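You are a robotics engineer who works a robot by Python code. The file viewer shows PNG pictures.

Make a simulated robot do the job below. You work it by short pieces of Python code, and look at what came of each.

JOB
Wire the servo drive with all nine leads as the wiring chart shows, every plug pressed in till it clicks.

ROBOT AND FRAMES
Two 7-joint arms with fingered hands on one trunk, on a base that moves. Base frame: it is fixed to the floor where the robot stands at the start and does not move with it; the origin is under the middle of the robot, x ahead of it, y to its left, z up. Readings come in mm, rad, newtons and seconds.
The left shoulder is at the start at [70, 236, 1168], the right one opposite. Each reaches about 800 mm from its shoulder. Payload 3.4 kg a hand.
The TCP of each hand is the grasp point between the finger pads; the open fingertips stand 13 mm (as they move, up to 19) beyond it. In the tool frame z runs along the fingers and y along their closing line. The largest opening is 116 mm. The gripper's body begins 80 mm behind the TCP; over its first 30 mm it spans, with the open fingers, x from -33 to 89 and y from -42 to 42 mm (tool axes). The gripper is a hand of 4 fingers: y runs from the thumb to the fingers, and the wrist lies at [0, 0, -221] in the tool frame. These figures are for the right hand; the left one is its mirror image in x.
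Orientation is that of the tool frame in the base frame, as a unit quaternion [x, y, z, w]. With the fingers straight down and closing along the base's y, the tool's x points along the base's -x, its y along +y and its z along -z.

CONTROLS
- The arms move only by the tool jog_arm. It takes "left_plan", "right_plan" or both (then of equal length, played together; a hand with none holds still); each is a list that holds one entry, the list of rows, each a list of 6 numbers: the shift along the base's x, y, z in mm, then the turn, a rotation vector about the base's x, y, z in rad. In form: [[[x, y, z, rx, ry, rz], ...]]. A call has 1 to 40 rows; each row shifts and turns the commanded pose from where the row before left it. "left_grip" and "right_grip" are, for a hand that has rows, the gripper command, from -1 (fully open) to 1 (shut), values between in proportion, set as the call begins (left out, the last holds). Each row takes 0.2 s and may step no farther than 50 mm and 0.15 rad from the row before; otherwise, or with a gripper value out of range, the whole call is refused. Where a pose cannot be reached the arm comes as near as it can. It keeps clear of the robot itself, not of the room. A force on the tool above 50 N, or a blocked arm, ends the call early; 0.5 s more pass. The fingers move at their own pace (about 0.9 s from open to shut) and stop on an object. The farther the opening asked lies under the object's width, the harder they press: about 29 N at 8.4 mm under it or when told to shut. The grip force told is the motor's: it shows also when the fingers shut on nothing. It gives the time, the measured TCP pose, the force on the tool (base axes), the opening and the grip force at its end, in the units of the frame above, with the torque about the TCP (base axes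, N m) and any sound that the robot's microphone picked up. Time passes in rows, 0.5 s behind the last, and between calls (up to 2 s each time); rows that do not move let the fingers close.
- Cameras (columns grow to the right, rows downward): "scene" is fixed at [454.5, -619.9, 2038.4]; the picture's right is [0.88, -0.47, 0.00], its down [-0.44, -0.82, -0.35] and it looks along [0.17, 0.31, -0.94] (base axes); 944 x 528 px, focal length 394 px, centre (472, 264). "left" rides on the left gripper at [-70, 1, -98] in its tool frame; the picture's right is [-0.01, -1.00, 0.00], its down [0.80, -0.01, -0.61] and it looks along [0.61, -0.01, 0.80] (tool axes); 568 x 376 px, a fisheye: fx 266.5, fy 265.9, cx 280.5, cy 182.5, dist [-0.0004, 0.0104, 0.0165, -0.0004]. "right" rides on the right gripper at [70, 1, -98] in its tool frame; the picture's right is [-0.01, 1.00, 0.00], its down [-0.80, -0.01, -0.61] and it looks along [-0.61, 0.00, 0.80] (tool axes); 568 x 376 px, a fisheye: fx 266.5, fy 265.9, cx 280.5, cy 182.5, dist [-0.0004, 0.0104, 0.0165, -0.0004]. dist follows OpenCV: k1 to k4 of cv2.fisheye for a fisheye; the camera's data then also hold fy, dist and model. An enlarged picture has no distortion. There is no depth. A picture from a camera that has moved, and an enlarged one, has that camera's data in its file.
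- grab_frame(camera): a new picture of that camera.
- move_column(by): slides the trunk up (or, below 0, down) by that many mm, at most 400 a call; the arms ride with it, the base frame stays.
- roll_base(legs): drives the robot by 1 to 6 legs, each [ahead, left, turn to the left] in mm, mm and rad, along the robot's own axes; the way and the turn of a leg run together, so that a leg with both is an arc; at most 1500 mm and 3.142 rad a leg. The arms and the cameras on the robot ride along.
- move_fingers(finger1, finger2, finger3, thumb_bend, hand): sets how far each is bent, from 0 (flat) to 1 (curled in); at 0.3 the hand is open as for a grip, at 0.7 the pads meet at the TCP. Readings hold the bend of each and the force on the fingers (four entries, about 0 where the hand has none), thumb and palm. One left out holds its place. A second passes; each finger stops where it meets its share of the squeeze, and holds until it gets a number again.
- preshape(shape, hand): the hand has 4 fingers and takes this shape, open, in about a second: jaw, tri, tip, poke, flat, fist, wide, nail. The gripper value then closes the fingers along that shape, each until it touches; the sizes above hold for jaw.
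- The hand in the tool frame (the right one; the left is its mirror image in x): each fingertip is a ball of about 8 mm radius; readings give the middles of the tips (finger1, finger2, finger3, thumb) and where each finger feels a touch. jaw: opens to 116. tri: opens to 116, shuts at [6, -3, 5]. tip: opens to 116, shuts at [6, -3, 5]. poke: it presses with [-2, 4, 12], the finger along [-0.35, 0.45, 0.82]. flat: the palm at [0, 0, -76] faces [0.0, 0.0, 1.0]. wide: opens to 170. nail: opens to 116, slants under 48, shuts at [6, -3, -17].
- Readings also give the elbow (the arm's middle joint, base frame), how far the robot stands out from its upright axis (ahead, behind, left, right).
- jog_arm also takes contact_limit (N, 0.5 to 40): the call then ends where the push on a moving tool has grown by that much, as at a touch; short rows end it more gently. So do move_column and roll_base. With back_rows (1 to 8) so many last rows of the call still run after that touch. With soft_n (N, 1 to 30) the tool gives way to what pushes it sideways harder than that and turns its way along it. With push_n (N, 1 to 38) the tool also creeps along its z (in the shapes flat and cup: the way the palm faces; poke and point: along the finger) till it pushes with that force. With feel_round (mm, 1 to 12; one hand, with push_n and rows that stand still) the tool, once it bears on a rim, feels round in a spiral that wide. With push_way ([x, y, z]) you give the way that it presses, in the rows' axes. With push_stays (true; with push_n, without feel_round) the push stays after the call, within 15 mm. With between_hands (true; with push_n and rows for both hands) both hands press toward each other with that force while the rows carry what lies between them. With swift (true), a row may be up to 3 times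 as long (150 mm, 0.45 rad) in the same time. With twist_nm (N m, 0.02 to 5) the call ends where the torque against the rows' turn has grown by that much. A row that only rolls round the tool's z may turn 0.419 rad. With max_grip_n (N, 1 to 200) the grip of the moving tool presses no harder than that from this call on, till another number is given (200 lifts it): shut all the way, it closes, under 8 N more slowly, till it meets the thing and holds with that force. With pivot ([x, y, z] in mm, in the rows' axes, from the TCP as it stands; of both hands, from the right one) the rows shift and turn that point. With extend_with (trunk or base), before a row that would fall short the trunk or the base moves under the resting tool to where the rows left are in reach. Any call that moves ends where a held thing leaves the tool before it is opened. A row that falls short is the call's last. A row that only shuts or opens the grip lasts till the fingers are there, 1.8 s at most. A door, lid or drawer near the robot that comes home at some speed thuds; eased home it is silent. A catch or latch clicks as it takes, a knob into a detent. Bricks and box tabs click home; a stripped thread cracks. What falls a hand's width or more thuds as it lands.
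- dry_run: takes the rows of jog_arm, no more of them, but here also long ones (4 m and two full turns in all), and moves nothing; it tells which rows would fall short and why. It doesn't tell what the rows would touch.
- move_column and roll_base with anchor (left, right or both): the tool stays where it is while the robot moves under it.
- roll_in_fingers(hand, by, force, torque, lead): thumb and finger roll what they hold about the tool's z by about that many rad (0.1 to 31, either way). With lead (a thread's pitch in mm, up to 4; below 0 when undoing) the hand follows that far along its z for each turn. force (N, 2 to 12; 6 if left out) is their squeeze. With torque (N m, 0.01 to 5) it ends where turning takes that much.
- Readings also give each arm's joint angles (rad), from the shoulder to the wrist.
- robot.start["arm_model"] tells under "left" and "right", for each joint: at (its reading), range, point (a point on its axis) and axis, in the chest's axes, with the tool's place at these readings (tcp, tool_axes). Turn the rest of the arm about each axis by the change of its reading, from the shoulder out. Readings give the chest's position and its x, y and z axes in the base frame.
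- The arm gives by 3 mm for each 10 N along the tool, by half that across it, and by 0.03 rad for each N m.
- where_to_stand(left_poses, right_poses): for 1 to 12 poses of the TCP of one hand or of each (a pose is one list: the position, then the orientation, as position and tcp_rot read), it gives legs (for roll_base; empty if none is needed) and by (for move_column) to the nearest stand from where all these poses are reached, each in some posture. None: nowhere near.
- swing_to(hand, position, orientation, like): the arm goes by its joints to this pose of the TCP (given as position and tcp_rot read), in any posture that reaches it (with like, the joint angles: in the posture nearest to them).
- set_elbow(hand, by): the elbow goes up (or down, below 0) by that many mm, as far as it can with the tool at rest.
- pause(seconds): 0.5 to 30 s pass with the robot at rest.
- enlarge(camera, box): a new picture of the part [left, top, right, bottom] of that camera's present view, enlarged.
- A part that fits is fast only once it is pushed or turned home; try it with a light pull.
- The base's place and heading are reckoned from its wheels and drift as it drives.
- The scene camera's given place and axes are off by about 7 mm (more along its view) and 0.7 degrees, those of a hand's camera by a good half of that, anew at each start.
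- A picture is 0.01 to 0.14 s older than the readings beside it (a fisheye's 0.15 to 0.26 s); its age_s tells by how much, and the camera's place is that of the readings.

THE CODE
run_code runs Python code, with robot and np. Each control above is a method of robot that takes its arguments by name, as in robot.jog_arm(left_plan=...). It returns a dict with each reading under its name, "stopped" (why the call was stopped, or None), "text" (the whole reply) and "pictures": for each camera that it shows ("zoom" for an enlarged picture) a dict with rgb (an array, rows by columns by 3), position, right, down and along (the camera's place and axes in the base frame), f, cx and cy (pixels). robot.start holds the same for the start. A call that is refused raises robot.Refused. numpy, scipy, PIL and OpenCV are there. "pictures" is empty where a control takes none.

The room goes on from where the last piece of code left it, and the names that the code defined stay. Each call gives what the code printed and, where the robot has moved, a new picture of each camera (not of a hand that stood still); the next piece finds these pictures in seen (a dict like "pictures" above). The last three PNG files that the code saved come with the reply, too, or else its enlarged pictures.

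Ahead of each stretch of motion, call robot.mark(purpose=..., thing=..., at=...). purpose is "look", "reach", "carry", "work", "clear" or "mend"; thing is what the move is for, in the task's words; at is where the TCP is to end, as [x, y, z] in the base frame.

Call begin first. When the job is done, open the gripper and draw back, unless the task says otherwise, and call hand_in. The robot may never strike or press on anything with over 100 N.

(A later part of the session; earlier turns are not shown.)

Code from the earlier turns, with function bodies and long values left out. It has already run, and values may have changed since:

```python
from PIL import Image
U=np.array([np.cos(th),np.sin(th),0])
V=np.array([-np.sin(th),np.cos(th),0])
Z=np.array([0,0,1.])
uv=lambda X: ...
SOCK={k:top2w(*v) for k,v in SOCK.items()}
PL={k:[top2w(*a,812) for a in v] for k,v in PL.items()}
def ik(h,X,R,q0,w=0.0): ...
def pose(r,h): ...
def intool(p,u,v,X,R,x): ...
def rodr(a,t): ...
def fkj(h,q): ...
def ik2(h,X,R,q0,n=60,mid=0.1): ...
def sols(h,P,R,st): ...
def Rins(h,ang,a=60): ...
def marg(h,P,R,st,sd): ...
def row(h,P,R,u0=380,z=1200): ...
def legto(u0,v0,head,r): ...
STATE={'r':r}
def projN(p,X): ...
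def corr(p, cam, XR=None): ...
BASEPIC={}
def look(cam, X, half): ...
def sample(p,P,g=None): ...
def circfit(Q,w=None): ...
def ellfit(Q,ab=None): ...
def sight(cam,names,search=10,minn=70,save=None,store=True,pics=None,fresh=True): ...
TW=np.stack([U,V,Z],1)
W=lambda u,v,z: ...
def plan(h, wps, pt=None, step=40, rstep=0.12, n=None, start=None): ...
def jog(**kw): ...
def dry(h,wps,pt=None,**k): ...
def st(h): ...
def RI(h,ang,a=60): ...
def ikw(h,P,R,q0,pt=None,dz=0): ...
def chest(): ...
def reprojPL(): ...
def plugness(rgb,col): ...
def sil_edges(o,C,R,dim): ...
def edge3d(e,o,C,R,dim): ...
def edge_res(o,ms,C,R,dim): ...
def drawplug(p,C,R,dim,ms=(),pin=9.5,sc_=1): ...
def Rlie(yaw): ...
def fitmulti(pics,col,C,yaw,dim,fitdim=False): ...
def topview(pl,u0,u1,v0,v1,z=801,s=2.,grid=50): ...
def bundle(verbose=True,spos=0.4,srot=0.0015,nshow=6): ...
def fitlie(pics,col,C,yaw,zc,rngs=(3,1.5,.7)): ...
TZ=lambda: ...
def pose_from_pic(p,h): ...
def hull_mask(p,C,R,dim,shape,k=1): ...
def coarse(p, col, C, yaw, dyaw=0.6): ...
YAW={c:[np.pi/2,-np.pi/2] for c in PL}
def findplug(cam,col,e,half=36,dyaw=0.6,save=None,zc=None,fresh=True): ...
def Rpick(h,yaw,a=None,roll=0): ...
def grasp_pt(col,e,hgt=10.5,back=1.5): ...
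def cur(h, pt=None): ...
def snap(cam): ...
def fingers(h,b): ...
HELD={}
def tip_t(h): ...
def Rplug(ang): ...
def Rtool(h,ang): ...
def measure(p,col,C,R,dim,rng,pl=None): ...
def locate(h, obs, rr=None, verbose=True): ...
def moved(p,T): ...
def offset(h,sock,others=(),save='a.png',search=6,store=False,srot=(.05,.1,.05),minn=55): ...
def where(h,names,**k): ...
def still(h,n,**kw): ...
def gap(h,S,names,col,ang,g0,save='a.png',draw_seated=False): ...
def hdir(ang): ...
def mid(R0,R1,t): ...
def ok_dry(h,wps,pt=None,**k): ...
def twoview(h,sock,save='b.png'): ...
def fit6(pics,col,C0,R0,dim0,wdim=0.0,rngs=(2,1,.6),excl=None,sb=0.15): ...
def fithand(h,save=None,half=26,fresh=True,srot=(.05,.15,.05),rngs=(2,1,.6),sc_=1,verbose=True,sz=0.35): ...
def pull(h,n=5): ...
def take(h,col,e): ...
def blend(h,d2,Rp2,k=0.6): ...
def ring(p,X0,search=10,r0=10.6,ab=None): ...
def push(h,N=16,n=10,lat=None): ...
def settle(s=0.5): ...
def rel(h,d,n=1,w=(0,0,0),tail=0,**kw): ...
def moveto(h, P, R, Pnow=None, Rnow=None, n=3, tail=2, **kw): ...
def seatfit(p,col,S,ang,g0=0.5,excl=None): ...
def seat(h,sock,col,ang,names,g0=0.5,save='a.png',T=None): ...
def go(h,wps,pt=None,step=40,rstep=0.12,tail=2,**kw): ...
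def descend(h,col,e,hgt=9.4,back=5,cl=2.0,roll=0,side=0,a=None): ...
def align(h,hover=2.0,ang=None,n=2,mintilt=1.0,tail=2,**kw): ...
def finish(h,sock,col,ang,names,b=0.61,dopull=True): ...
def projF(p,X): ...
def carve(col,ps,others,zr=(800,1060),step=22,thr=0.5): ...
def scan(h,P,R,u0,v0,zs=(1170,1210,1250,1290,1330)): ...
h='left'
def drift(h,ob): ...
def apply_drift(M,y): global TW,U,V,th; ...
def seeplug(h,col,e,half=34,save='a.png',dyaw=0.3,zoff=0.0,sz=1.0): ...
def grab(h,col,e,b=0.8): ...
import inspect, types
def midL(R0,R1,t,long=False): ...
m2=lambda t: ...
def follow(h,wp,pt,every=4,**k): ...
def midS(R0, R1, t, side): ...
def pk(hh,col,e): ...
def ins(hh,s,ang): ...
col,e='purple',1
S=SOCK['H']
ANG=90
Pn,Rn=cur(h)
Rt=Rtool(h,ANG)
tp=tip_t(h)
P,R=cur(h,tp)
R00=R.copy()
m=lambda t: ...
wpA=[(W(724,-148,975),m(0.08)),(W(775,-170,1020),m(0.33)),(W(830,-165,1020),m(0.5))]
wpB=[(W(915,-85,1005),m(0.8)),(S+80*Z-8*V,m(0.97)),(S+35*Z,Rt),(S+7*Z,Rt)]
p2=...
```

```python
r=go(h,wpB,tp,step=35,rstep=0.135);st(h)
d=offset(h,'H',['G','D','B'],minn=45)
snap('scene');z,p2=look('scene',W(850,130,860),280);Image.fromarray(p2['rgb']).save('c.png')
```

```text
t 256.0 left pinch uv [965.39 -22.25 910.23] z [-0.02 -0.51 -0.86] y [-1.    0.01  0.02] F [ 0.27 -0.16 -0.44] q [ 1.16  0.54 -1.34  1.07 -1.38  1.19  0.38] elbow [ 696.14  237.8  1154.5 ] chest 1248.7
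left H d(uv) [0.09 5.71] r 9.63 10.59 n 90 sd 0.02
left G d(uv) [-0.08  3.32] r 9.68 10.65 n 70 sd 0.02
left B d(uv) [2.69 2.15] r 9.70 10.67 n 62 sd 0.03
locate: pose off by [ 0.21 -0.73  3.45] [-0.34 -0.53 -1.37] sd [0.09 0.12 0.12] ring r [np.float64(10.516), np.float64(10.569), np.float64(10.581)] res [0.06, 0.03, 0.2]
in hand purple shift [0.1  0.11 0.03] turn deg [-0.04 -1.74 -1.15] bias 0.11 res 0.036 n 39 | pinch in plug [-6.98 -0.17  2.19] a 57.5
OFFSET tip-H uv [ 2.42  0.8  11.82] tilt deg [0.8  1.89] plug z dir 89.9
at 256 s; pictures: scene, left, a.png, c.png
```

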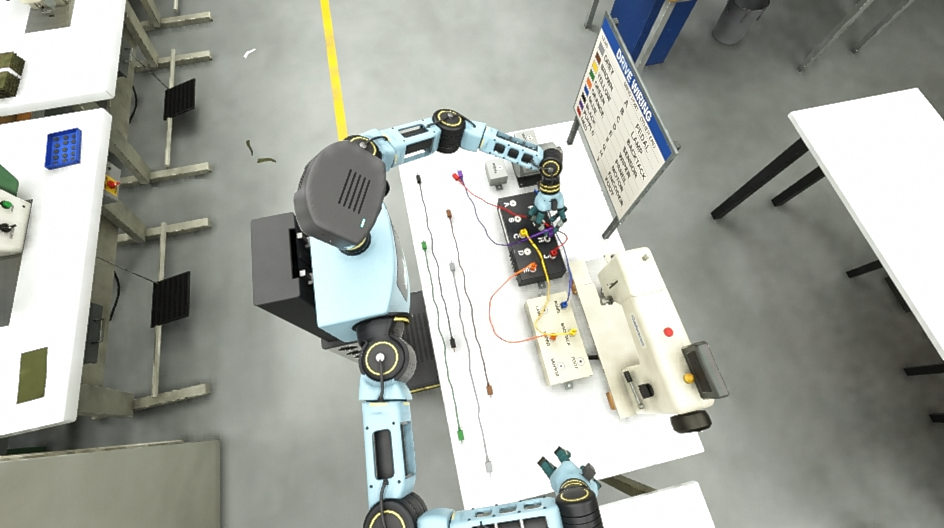

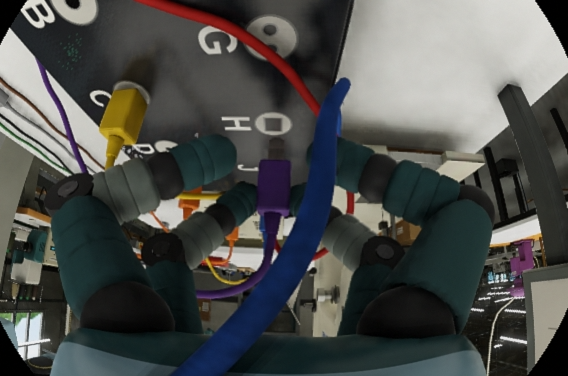

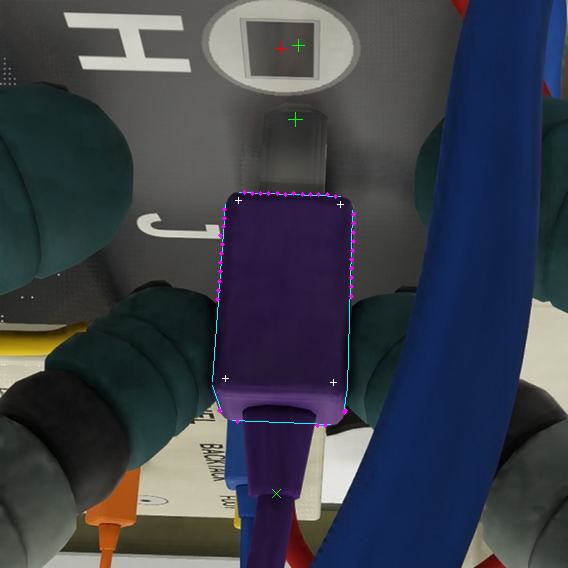

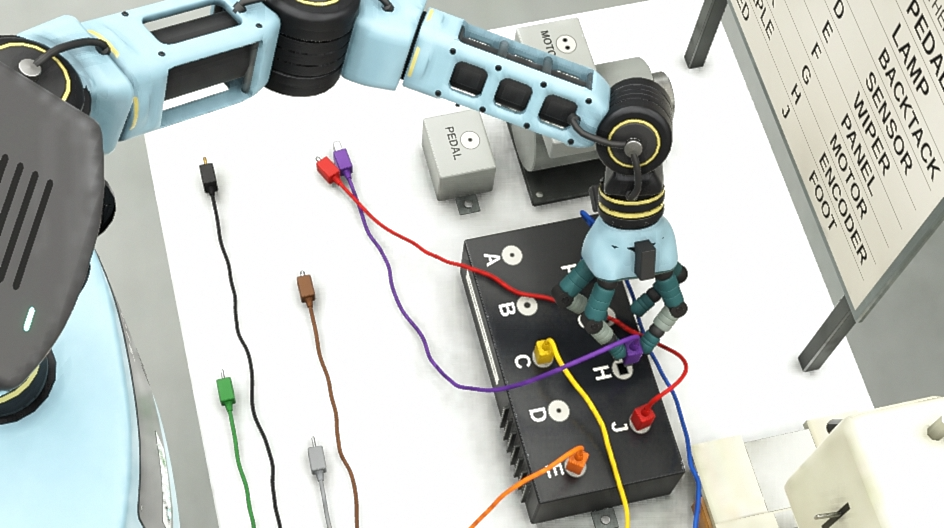

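```python
r=align(h,2.5,ang=90)
d=offset(h,'H',['G','D','B'],minn=45)
d2,Rp2=twoview(h,'H')
```

```text
left H d(uv) [-0.85 -2.25] r 10.23 11.25 n 75 sd 0.02
left G d(uv) [-1.03 -1.04] r 10.24 11.26 n 66 sd 0.02
left B d(uv) [-2.52 -0.66] r 10.29 11.32 n 56 sd 0.03
locate: pose off by [ 0.79 -0.11 -1.26] [-0.06 -0.55 -1.12] sd [0.09 0.15 0.11] ring r [np.float64(10.536), np.float64(10.554), np.float64(10.586)] res [0.04, 0.11, 0.11]
in hand purple shift [-0.29  0.11  0.06] turn deg [-1.18 -3.66 -1.33] bias 0.16 res 0.043 n 40 | pinch in plug [-6.59 -0.17  2.14] a 53.8
OFFSET tip-H uv [ 0.35  2.34 -1.33] tilt deg [1.51 3.71] plug z dir 91.2
  bias [0.07 0.4 ]
two views: tip-sock [ 0.02  3.16 -1.06] tilt [1.01 3.78] res 0.030 [38, 33]
at 257 s; pictures: scene, left, a.png, b.png
```

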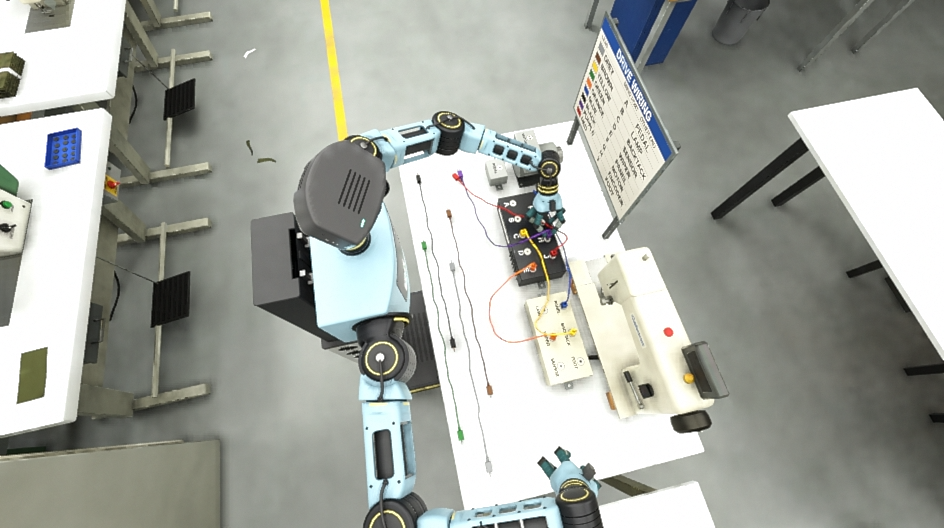

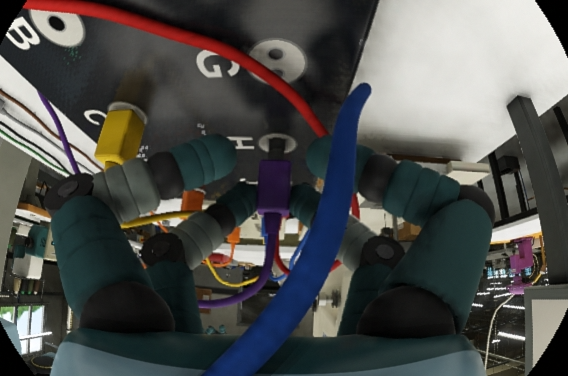

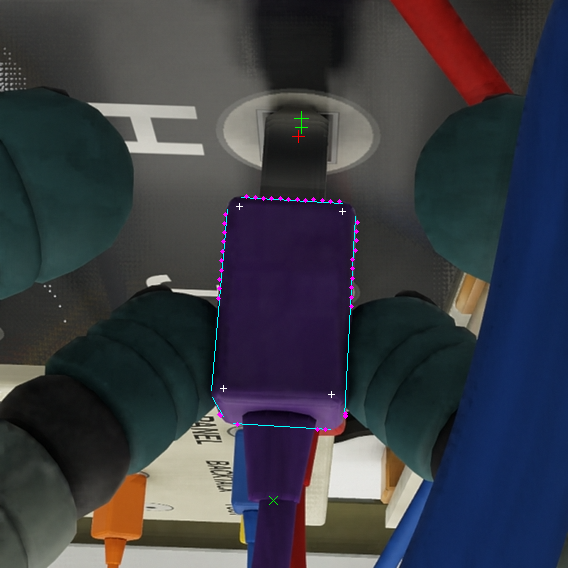

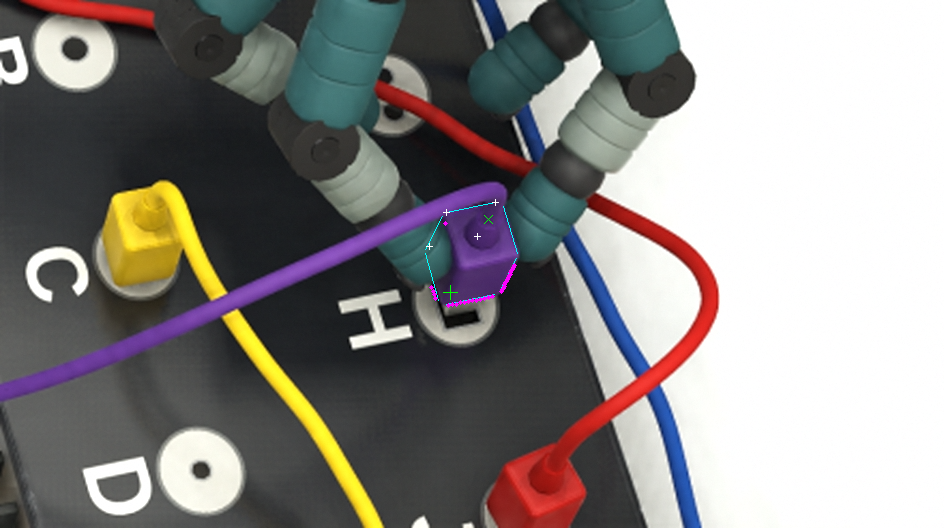

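```python
blend(h,d2,Rp2,0.4)
r=align(h,2.5,ang=90,tail=3)
d=offset(h,'H',['G','B'],minn=45)
d2,Rp2=twoview(h,'H')
```

```text
left H d(uv) [-0.73 -1.41] r 10.17 11.19 n 75 sd 0.03
left G d(uv) [-0.84 -0.54] r 10.18 11.19 n 57 sd 0.02
left B d(uv) [-1.85 -0.29] r 10.23 11.25 n 57 sd 0.02
locate: pose off by [ 0.68 -0.2  -0.78] [ 0.09 -0.46 -0.58] sd [0.1  0.15 0.11] ring r [np.float64(10.543), np.float64(10.554), np.float64(10.594)] res [0.03, 0.09, 0.09]
in hand purple shift [-0.14  0.07  0.05] turn deg [0.99 0.56 0.57] bias 0.23 res 0.035 n 46 | pinch in plug [-6.73 -0.13  2.17] a 54.4
OFFSET tip-H uv [ 0.28 -0.32  1.83] tilt deg [-0.24 -0.63] plug z dir 90.1
  bias [0.1 0.1]
two views: tip-sock [-0.17 -0.7   1.89] tilt [-0.46 -2.18] res 0.035 [36, 43]
at 258 s; pictures: scene, left, a.png, b.png
```

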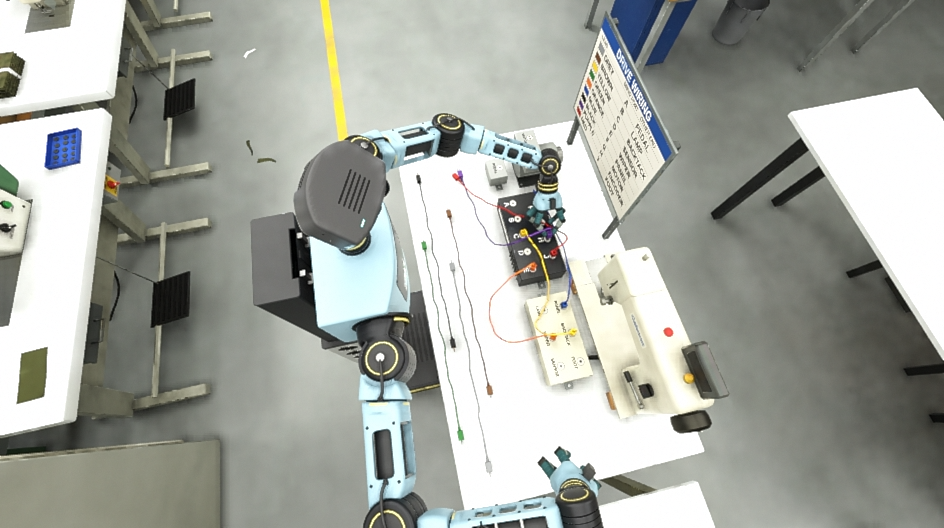

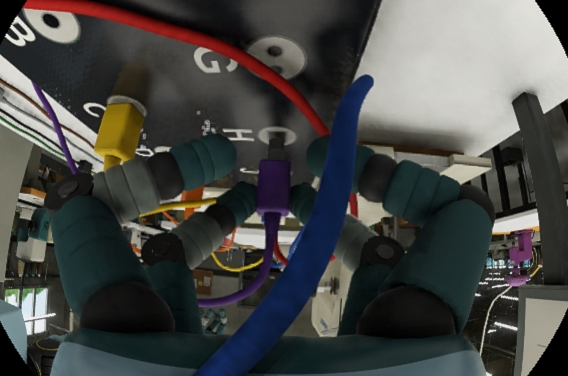

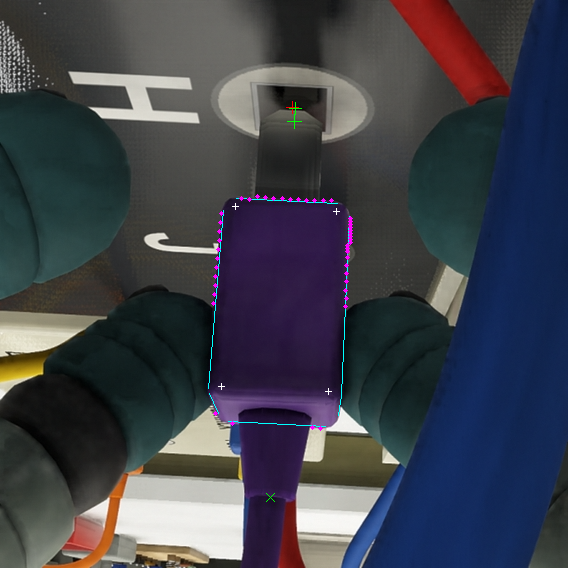

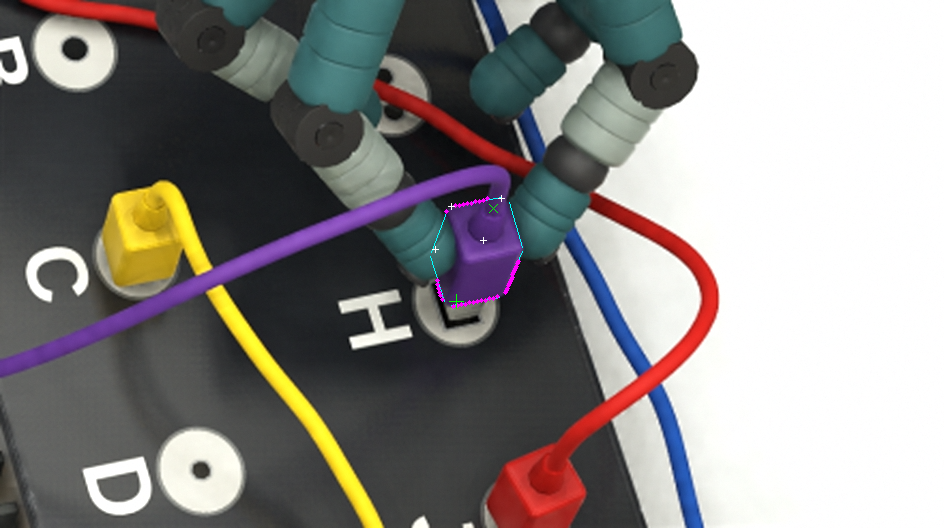

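```python
def pull(h,n=4):
    F=STATE['r'][h+'_wrist_force'][2];z0=STATE['r'][h+'_position'][2]
    r=rel(h,(max(F,0)/2.6+1.3)*Z,3,tail=3);print('pull: from %.1f N, rose %.1f'%(F,r[h+'_position'][2]-z0),'mean',r.get(h+'_mean force'),r[h+'_finger forces']);return r
blend(h,d2,Rp2,0.4)
robot.mark(purpose='work',thing='press the purple plug into port H',at=list(S+19*Z))
ok=push(h,19,11,-HELD[h]['d']);print(ok)
r=STATE['r'];print(r['left_fingertips'],r.get('left_touch'))
if ok: Pt,T,g=finish(h,'H','purple',90,['G','B'])
else: Pt,T,g=seat(h,'H','purple',90,['G','B'],g0=3.0)
```

```text
t 260.8 left pinch uv [964.79 -21.06 885.61] z [-0.04 -0.6  -0.8 ] y [-1.    0.01  0.05] F [ 0.2   0.46 10.42] q [ 1.08  0.49 -1.29  0.92 -1.28  1.19  0.2 ] elbow [ 692.49  223.21 1134.8 ] chest 1247.6
[0.0, 11.9, 12.0, 0.1, 2.9, 0.0] [[18.8, 14.1, 3.5], [18.6, -13.0, 2.1]] F end [ 0.45  0.64 14.8 ]
False
[[-19.1, 20.4, -17.0], [18.8, 14.1, 3.5], [18.6, -13.0, 2.1], [-19.3, -20.4, -17.9]] [None, [19.2, 8.2, 3.0], [18.5, -7.8, 1.8], [-22.2, -18.5, -8.2]]
left G d(uv) [-0.92 -2.5 ] r 10.35 11.38 n 57 sd 0.02
locate: pose off by [ 0.77  0.74 -1.12] [-0.02 -0.   -0.02] sd [0.24 0.49 0.36] ring r [np.float64(10.591)] res [0.01]
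pinch rel socket [-0.25  1.93 15.9 ]
purple seat gap 4.24 lateral [-0.  0.] tilt [ 0.04 -4.05] dir 90 bias 0.10 res 0.037 n 73
at 261 s; pictures: scene, left, a.png
```

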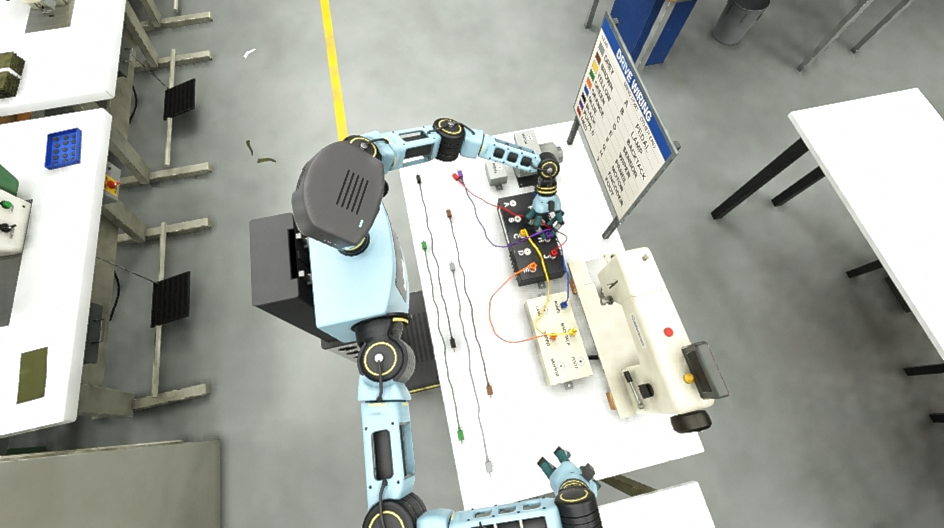

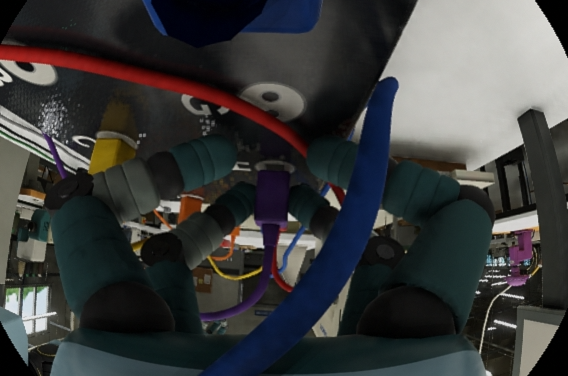

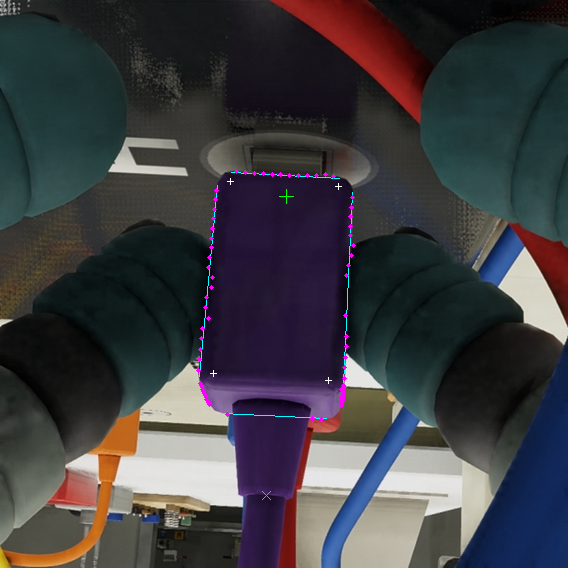

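```python
def sleeve(h,sock,col,ang,rings,Pt,g0=4.0,N=19):
    S=SOCK[sock]
    robot.mark(purpose='work',thing='press the %s plug home from behind'%col,at=list(S+33*Z))
    F=STATE['r'][h+'_wrist_force'][2]
    fingers(h,0.61)
    if F>4:
        try:Pt,_,_=where(h,rings)
        except Exception as ex:print(ex)
    moveto(h,S+(g0+37.5)*Z,TW@Rins(h,ang,59),Pt,tail=3)
    Pt,T,g=seat(h,sock,col,ang,rings+[sock],g0=g0);q=uv(Pt-S);print('g',g)
    return Pt,T,g
def press2(h,sock,col,ang,rings,Pt,N=19):
    S=SOCK[sock];fingers(h,0.70)
    ok=push(h,N,8,(S-Pt)*0.8);print('snap',ok)
    if ok:
        robot.mark(purpose='clear',thing='%s plug'%col,at=list(S+40*Z))
        rel(h,max(STATE['r'][h+'_wrist_force'][2],0)/2.4*Z+1.5*Z,3)
        return ok,finish(h,sock,col,ang,rings+[sock],dopull=False)
    return ok,seat(h,sock,col,ang,rings,g0=2.0)
Pt,T,g=sleeve(h,'H','purple',90,['G','B'],Pt)
```

```text
t 261.6 None ff [2.5, 0.0, 0.0, 0.0, 10.4, 0.0] tips [[19.0, 22.1, 3.0], [19.5, -21.7, 0.8]] touch [[-23.6, 18.4, -8.6], None, None, [-23.1, -16.6, -10.6]] grip 6.1 F [ 1.66 -1.6  13.97]
left G d(uv) [-1.35 -3.36] r 10.56 11.62 n 67 sd 0.03
locate: pose off by [ 1.05  0.22 -2.01] [-0.05 -0.   -0.03] sd [0.24 0.48 0.36] ring r [np.float64(10.598)] res [0.01]
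!! stopped in row 5 (left hand): the held thing left the tool; the commanded pose is now the measured one ['stopped in row 5 (left hand): the held thing left the tool; the commanded pose is now the measured one']
left G d(uv) [-0.21  0.73] r 10.07 11.08 n 72 sd 0.03
left H d(uv) [-0.14  0.64] r 10.03 11.03 n 58 sd 0.02
locate: pose off by [ 0.2  -0.59  0.15] [ 0.58 -0.   -0.42] sd [0.12 0.17 0.2 ] ring r [np.float64(10.588), np.float64(10.527)] res [0.02, 0.09]
pinch rel socket [ 1.27 -1.17 41.45]
purple seat gap 4.08 lateral [-0. -0.] tilt [-0.11 -3.95] dir 90 bias 0.12 res 0.046 n 78
g 4.081480934303376
at 265 s; pictures: scene, left, a.png
```

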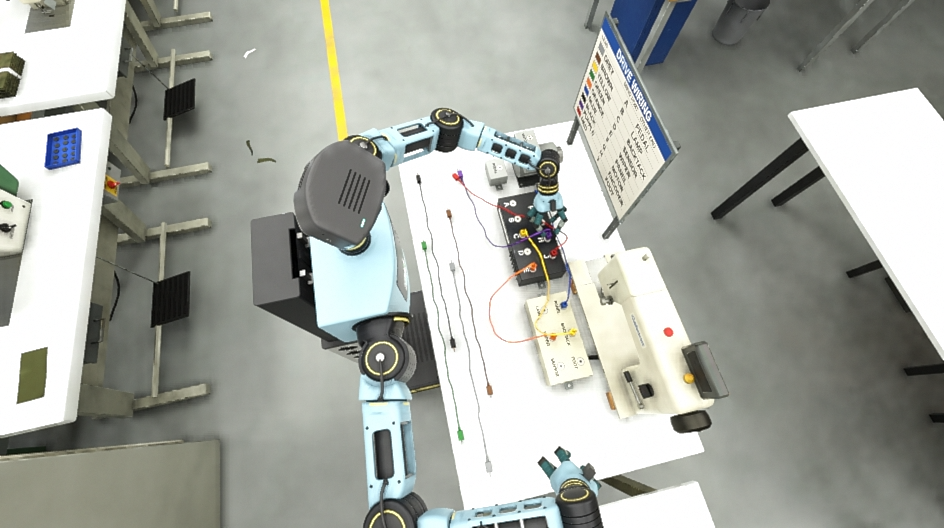

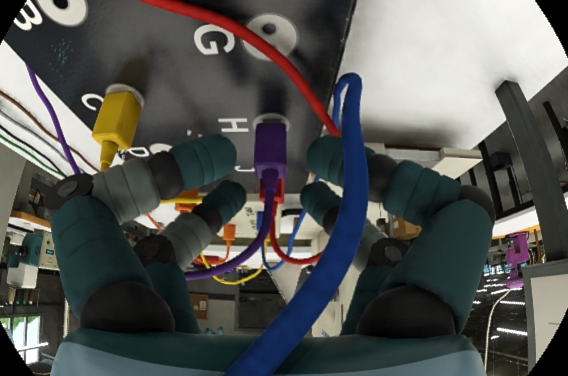

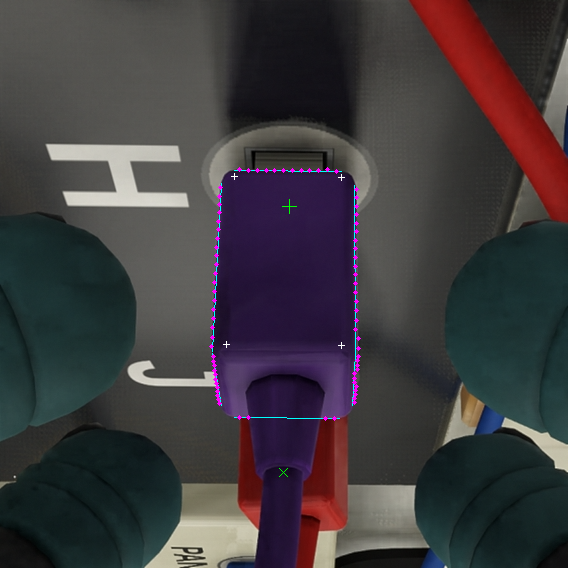

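```python
rel(h,2.6*V-1.2*U-1.5*Z,1)
ok,_=press2(h,'H','purple',90,['G','B'],S+1.4*V)
```

```text
t 266.7 None ff [0.0, 3.6, 3.5, 0.0, 0.1, 0.0] tips [[19.3, 8.5, 4.9], [19.2, -8.6, 4.9]] touch [None, [17.3, 3.2, 6.0], [15.9, -2.9, 5.9], None] grip 3.7 F [0.4  0.09 0.17]
!! None ['heard: snap']
t 268.9 left pinch uv [963.38 -24.55 903.15] z [ 0.01 -0.53 -0.85] y [-1.   -0.01 -0.01] F [ 0.22 -1.47 13.05] q [ 1.12  0.56 -1.33  1.1  -1.38  1.13  0.36] elbow [ 689.63  235.49 1146.5 ] chest 1248.8
[0.1, 11.3, 8.8, 0.0, 0.0, 0.1] [[18.9, 10.4, 4.5], [18.9, -8.6, 3.8]] F end [ 0.79 -1.75 16.1 ]
snap True
t 270.7 None ff [0.0, 0.1, 0.0, 0.0, 0.0, 0.0] tips [[19.5, 20.7, 5.2], [19.7, -20.8, 5.3]] touch None grip 0.0 F [ 0.15 -0.77  1.76]
left G d(uv) [-0.63 -2.66] r 10.41 11.45 n 72 sd 0.03
left B d(uv) [-3.45 -1.59] r 10.49 11.53 n 62 sd 0.03
left H d(uv) [-0.54 -4.84] r 10.38 11.42 n 56 sd 0.02
locate: pose off by [ 0.56  0.37 -2.54] [-0.04 -0.76 -0.13] sd [0.1  0.13 0.14] ring r [np.float64(10.553), np.float64(10.613), np.float64(10.519)] res [0.0, 0.14, 0.09]
pinch rel socket [-1.2   0.74 32.19]
purple seat gap 0.05 lateral [0. 0.] tilt [0.23 1.45] dir 90 bias 0.14 res 0.034 n 78
at 271 s; pictures: scene, left, a.png
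```

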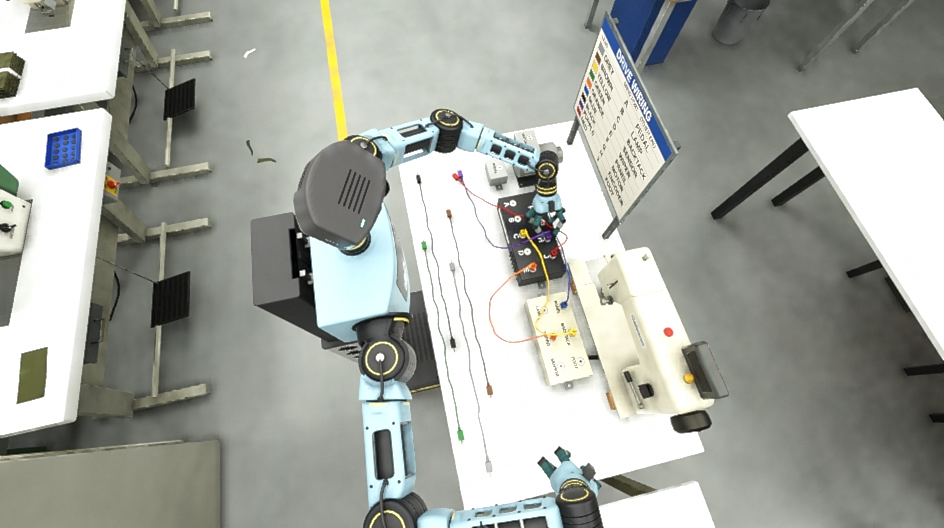

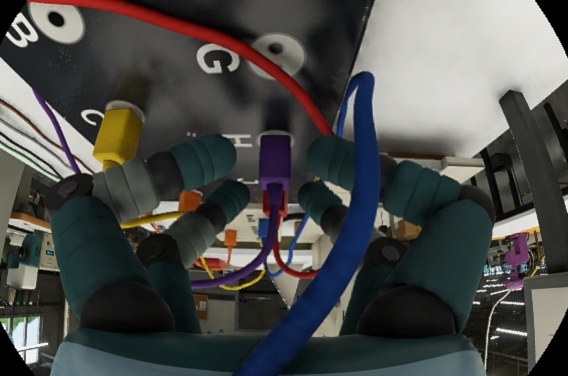

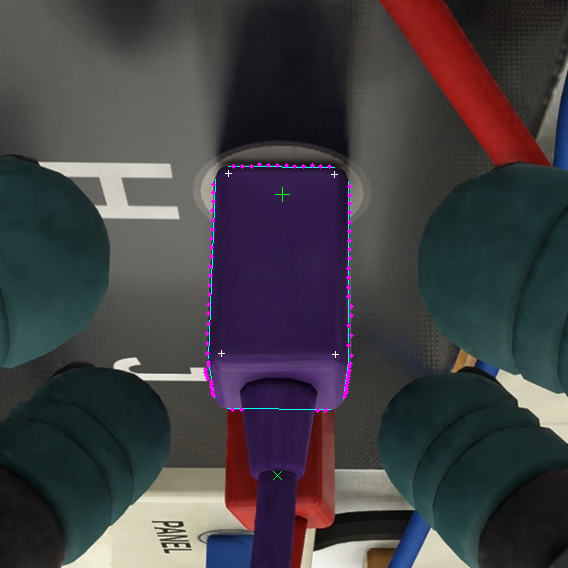

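```python
snap('scene');z,ps=look('scene',W(950,50,885),70);Image.fromarray(ps['rgb']).save('c.png')
pl_=moved(BASEPIC[h],_[1]) if False else BASEPIC[h]
o=carve('red',ps,[pl_],zr=(868,960),step=24)
col,e='black',1
p,im=findplug('scene',col,e,half=45,save='b.png')
```

```text
(215, 234)  [887  79 873] |
(250, 240)  [896  76 872] |
(284, 245)  [905  72 872] |
(531, 312)  [963  37 876] [946  12 930] [943   8 939] |
(558, 325)  [968  31 877] [957  15 913] |
(584, 338)  [973  24 880] |
(609, 355)  [978  18 880] [966   1 918] [962  -4 930] |
(632, 371)  [982  11 882] [964 -12 937] |
(658, 384)  [968 -19 940] |
(685, 396)  [973 -24 942] |
black R scene uv [ 598.04 -273.87  806.85] yaw -90.0 score 0.86 res 0.13 n 71
at 271 s; pictures: c.png, b.png
```

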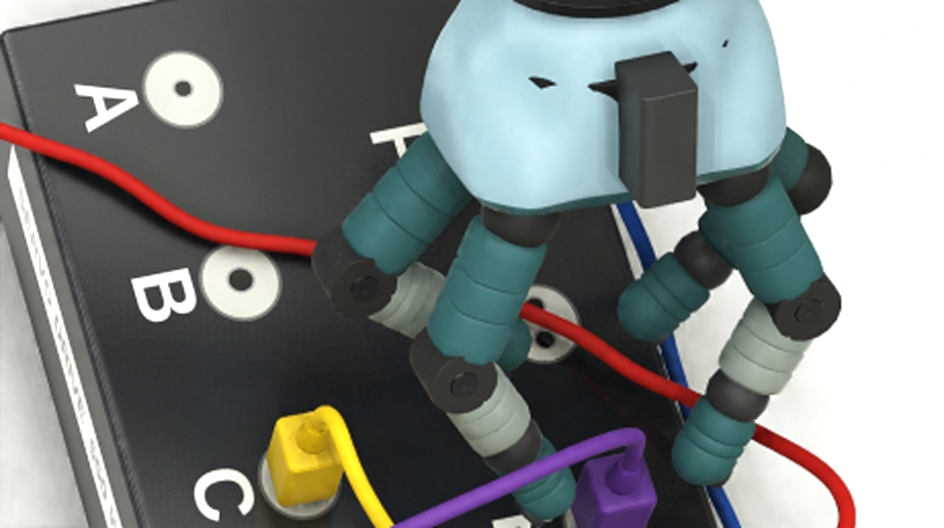

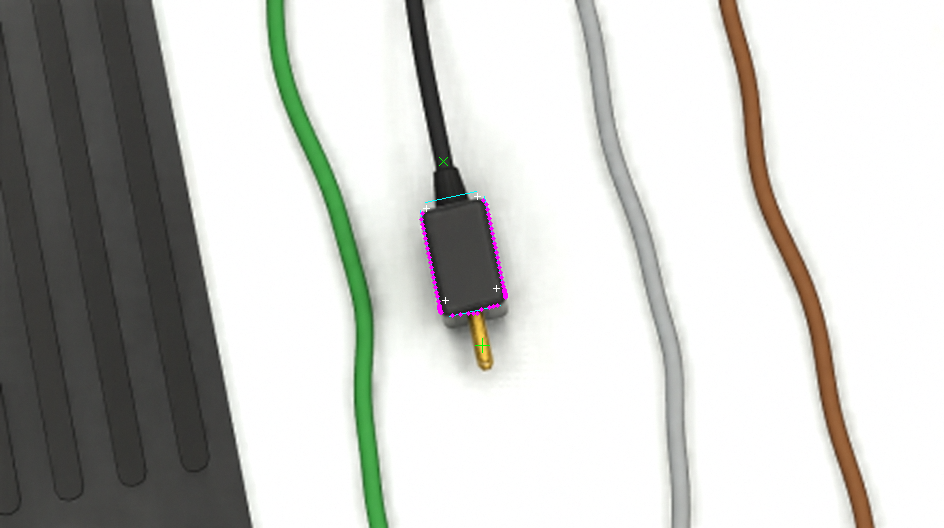

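```python
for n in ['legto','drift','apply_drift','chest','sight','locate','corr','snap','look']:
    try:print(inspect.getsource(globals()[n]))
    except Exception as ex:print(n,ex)
PL['red'][0]=W(732,310,806.85);PL['purple'][0]=W(752,322,806.85);YAW['purple'][0]=np.radians(92)
findplug('scene','red',0,half=45);findplug('scene','purple',0,half=45,save='b.png')
L=[('right','red L',pk('right','red',0)),('left','purple L',pk('left','purple',0)),('right','brown R',pk('right','brown',1)),('right','brown L',pk('right','brown',0)),('right','green L',pk('right','green',0)),('right','green R',pk('right','green',1)),('right','grey L',pk('right','grey',0)),('right','grey R',pk('right','grey',1))]
L+=[('right',s+str(a),ins('right',s,a)) for s,a in[('LAMP',180),('SENSOR',180),('D',180),('B',180),('A',180),('A',220),('PEDAL',225)]]
for hh,nm,(P_,R_) in L:print('  %-6s %-9s'%(hh,nm),scan(hh,P_,R_,398,92,zs=(1130,1170,1210,1250,1290)))
r=STATE['r'];print(r['text'])
```

```text
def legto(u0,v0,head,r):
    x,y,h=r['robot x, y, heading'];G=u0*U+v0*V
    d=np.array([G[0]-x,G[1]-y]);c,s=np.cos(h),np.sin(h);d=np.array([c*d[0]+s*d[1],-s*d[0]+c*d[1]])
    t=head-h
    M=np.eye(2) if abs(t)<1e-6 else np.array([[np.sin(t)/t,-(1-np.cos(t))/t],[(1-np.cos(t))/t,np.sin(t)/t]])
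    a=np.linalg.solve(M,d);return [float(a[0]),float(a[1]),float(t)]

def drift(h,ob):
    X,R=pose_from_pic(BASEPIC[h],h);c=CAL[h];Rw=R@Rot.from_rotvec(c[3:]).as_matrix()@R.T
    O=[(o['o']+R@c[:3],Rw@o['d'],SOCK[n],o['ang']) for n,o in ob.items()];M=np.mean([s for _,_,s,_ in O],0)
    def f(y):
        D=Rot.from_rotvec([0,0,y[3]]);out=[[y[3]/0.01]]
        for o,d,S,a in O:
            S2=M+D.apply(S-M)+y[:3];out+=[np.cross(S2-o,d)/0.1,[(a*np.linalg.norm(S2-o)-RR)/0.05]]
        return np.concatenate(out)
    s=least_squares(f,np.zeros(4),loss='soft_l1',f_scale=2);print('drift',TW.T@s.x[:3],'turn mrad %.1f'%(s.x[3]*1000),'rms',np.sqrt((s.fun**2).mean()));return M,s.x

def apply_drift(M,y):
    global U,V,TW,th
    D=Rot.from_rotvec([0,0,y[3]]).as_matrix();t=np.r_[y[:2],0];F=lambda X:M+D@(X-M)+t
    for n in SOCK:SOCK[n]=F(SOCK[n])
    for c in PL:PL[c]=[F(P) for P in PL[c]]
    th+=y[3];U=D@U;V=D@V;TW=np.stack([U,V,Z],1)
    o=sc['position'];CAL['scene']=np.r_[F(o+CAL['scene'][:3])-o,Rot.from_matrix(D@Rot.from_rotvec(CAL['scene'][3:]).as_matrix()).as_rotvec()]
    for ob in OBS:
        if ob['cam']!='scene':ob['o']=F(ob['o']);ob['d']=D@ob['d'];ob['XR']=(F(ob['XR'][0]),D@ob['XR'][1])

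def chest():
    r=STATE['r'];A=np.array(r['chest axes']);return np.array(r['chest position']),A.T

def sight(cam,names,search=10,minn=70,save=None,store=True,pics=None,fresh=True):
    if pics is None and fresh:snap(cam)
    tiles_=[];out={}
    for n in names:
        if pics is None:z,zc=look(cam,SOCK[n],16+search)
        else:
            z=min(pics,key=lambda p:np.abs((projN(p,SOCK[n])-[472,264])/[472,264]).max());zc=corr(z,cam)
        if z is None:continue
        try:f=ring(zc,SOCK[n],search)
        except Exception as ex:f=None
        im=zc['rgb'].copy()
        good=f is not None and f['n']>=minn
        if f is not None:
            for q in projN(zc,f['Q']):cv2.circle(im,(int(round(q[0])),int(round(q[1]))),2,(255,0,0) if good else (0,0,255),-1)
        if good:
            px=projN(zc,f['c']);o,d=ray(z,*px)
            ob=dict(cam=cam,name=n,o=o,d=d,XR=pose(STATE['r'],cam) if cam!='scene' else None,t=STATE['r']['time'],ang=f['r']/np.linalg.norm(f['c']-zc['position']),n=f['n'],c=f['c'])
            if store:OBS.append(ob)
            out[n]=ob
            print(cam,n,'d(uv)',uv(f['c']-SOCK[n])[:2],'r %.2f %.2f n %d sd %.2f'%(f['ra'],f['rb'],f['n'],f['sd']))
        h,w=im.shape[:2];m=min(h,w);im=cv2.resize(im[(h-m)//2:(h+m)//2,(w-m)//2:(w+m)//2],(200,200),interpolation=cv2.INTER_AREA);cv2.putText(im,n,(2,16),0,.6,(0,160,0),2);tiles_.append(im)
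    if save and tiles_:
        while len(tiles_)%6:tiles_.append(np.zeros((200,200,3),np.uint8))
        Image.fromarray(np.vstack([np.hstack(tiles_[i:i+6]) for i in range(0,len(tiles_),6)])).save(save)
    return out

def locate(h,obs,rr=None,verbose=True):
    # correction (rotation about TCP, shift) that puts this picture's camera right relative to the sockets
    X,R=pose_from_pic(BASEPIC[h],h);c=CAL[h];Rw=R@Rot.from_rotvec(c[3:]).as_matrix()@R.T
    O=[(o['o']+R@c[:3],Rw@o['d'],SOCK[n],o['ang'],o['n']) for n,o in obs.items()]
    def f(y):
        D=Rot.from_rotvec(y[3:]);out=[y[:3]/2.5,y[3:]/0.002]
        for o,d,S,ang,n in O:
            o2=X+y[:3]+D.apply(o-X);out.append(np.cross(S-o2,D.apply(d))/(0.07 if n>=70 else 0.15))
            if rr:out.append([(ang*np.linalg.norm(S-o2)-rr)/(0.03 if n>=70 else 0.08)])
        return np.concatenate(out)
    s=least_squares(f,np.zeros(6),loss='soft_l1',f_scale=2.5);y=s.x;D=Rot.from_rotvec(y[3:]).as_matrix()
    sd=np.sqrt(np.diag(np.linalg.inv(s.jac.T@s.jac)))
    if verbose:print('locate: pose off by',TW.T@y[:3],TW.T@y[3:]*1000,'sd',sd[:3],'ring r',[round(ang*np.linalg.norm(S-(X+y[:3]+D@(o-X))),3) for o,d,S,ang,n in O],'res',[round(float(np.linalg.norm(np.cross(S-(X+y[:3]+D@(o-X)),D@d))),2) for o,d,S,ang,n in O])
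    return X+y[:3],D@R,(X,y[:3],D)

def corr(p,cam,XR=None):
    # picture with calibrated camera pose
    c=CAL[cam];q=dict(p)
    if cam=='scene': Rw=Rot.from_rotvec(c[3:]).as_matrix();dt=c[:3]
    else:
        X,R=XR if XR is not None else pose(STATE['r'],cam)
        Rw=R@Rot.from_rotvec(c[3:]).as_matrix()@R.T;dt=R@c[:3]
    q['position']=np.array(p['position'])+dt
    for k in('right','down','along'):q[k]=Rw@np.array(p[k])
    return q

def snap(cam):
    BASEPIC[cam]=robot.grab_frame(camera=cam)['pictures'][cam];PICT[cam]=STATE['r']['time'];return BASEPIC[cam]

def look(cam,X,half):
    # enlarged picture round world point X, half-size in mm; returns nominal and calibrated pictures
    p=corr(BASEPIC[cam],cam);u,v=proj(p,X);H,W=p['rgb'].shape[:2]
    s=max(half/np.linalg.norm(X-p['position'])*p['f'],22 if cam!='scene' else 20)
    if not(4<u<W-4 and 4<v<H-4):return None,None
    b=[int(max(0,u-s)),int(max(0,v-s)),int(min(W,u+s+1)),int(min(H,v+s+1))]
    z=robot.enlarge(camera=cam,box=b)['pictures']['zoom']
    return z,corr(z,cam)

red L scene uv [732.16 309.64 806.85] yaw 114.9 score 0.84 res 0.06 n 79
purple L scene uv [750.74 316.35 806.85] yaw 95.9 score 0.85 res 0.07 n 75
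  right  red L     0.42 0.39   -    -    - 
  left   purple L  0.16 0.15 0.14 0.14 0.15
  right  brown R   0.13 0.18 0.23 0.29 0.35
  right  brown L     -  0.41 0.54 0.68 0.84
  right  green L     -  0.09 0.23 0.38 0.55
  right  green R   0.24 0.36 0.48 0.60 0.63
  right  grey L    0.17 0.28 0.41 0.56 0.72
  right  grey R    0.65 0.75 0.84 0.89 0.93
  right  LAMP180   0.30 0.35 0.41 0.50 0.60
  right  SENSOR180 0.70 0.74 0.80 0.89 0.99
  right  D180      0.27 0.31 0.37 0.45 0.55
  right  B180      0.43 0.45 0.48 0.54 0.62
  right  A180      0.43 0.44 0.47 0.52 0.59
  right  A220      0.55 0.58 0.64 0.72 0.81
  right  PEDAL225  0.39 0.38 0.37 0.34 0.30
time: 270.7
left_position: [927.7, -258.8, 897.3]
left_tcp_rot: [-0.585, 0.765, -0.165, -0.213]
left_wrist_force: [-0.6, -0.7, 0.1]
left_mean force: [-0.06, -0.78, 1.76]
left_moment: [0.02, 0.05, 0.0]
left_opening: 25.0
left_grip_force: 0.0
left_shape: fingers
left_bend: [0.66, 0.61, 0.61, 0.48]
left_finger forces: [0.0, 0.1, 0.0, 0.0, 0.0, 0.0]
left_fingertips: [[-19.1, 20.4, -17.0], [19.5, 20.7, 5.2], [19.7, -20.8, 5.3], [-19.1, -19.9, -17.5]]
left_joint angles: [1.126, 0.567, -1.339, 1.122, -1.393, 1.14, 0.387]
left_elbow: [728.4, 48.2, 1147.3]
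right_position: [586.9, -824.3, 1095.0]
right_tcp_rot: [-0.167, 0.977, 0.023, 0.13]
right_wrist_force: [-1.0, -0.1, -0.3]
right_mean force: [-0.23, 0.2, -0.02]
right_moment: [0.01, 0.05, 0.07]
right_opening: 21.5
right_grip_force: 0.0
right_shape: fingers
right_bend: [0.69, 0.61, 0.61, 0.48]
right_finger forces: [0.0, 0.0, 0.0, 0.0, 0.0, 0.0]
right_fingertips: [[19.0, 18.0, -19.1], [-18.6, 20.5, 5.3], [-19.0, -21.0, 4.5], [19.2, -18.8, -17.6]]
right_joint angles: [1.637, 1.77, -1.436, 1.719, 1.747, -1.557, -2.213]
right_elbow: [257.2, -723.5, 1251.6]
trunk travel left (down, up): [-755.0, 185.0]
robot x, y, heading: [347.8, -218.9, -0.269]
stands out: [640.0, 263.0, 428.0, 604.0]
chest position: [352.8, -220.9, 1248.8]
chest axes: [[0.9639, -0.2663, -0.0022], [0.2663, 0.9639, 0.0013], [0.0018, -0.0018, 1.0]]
at 271 s; pictures: b.png
```

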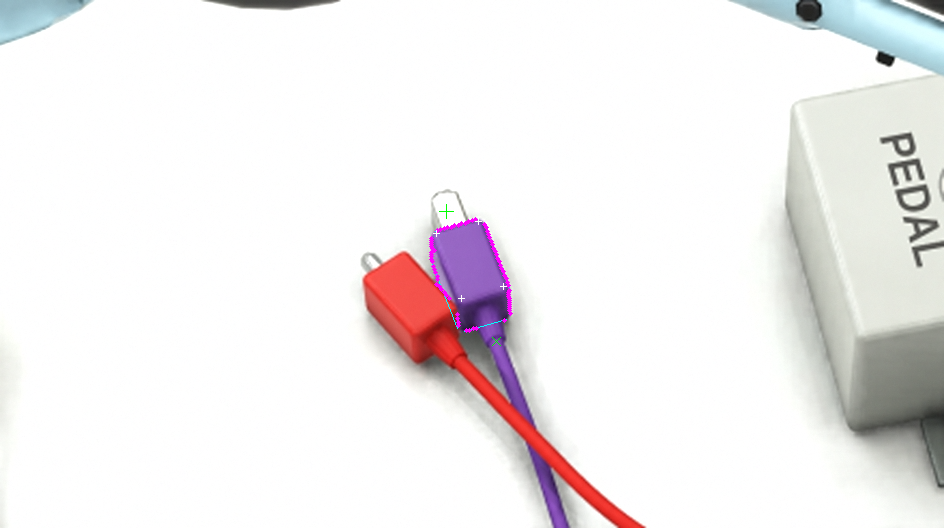

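```python
col,e='purple',0
Rl=Rlie(YAW[col][e]);G=PL[col][e]+22.5*Rl[:,0]+2.8*Z
Rg=TW@Rins(h,np.degrees(YAW[col][e]),75);P,R=cur(h)
print(uv(G),TW.T@Rg[:,2])
wp=[(P+30*V+48*Z,R),(W(945,50,1010),R),(W(850,200,1020),mid(R,Rg,.6)),(G+110*Z-10*V+8*U,Rg),(G+26*Z,Rg)]
if ok_dry(h,wp+[(G,Rg),(G+60*V+25*U,Rg)]):
    robot.mark(purpose='mend',thing='part the purple plug from the red plug',at=list(G))
    r=go(h,wp,tail=3);st(h)
    q,p=seeplug(h,col,e,half=45)
```

```text
[748.42 338.73 809.65] [ 0.03 -0.26 -0.97]
19 rows: every row is in reach
t 275.0 left pinch uv [747.9  341.08 835.02] z [ 0.02 -0.26 -0.97] y [-0.99 -0.1   0.  ] F [ 0.16  0.   -0.13] q [ 0.84  1.55 -1.47  1.55 -1.25  0.94 -0.09] elbow [ 494.31  394.43 1230.9 ] chest 1248.6
purple L left uv [750.49 314.9  806.85] yaw 96.1 score 0.72 res 0.18 n 73
  fit [750.35 316.56 808.02] yaw 96.0 bias 0.08 res 0.022 n 73 pinch in plug frame [23.23 -1.51 26.96]
at 275 s; pictures: scene, left, a.png
```

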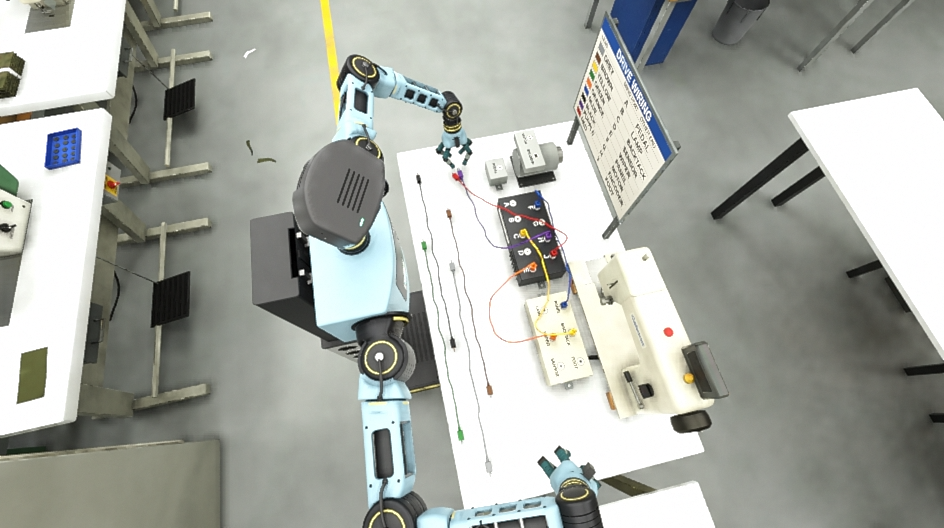

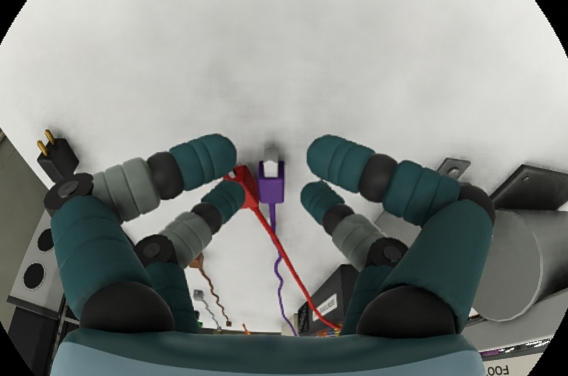

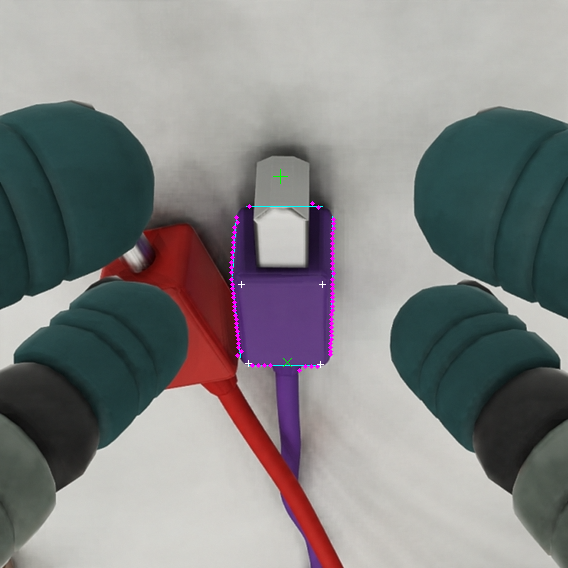

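```python
fingers(h,0.66)
Rl=Rlie(YAW[col][e]);dx=Rl@np.array([-0.5,1.3,-24.2])
rows=[list(np.r_[dx[:2]*(i==0),dx[2]/5,0,0,0]) for i in range(5)]+[[0,0,0,0,0,0]]
r=jog(left_plan=rows,contact_limit=2.0);st(h);print(r['left_finger forces'],r.get('left_touch'))
q,p=seeplug(h,col,e,half=40)
```

```text
t 276.5 None ff [0.1, 0.0, 0.1, 0.0, 0.0, 0.1] tips [[18.8, 13.7, 4.6], [19.6, -13.9, 5.4]] touch None grip 0.1 F [ 0.05  0.15 -0.23]
t 278.0 left pinch uv [746.52 338.21 810.05] z [ 0.03 -0.26 -0.97] y [-0.99 -0.1   0.  ] F [-0.34  0.11  1.  ] q [ 0.81  1.5  -1.49  1.5  -1.24  0.89 -0.11] elbow [ 501.6   388.66 1214.8 ] chest 1248.6
[0.1, 0.1, 0.0, 0.1, 0.0, 0.0] None
purple L left uv [750.21 317.7  806.85] yaw 95.8 score 0.66 res 0.07 n 69
  fit [750.26 317.24 806.63] yaw 95.7 bias -0.03 res 0.103 n 69 pinch in plug frame [21.02  0.75  4.35]
at 278 s; pictures: scene, left, a.png
```

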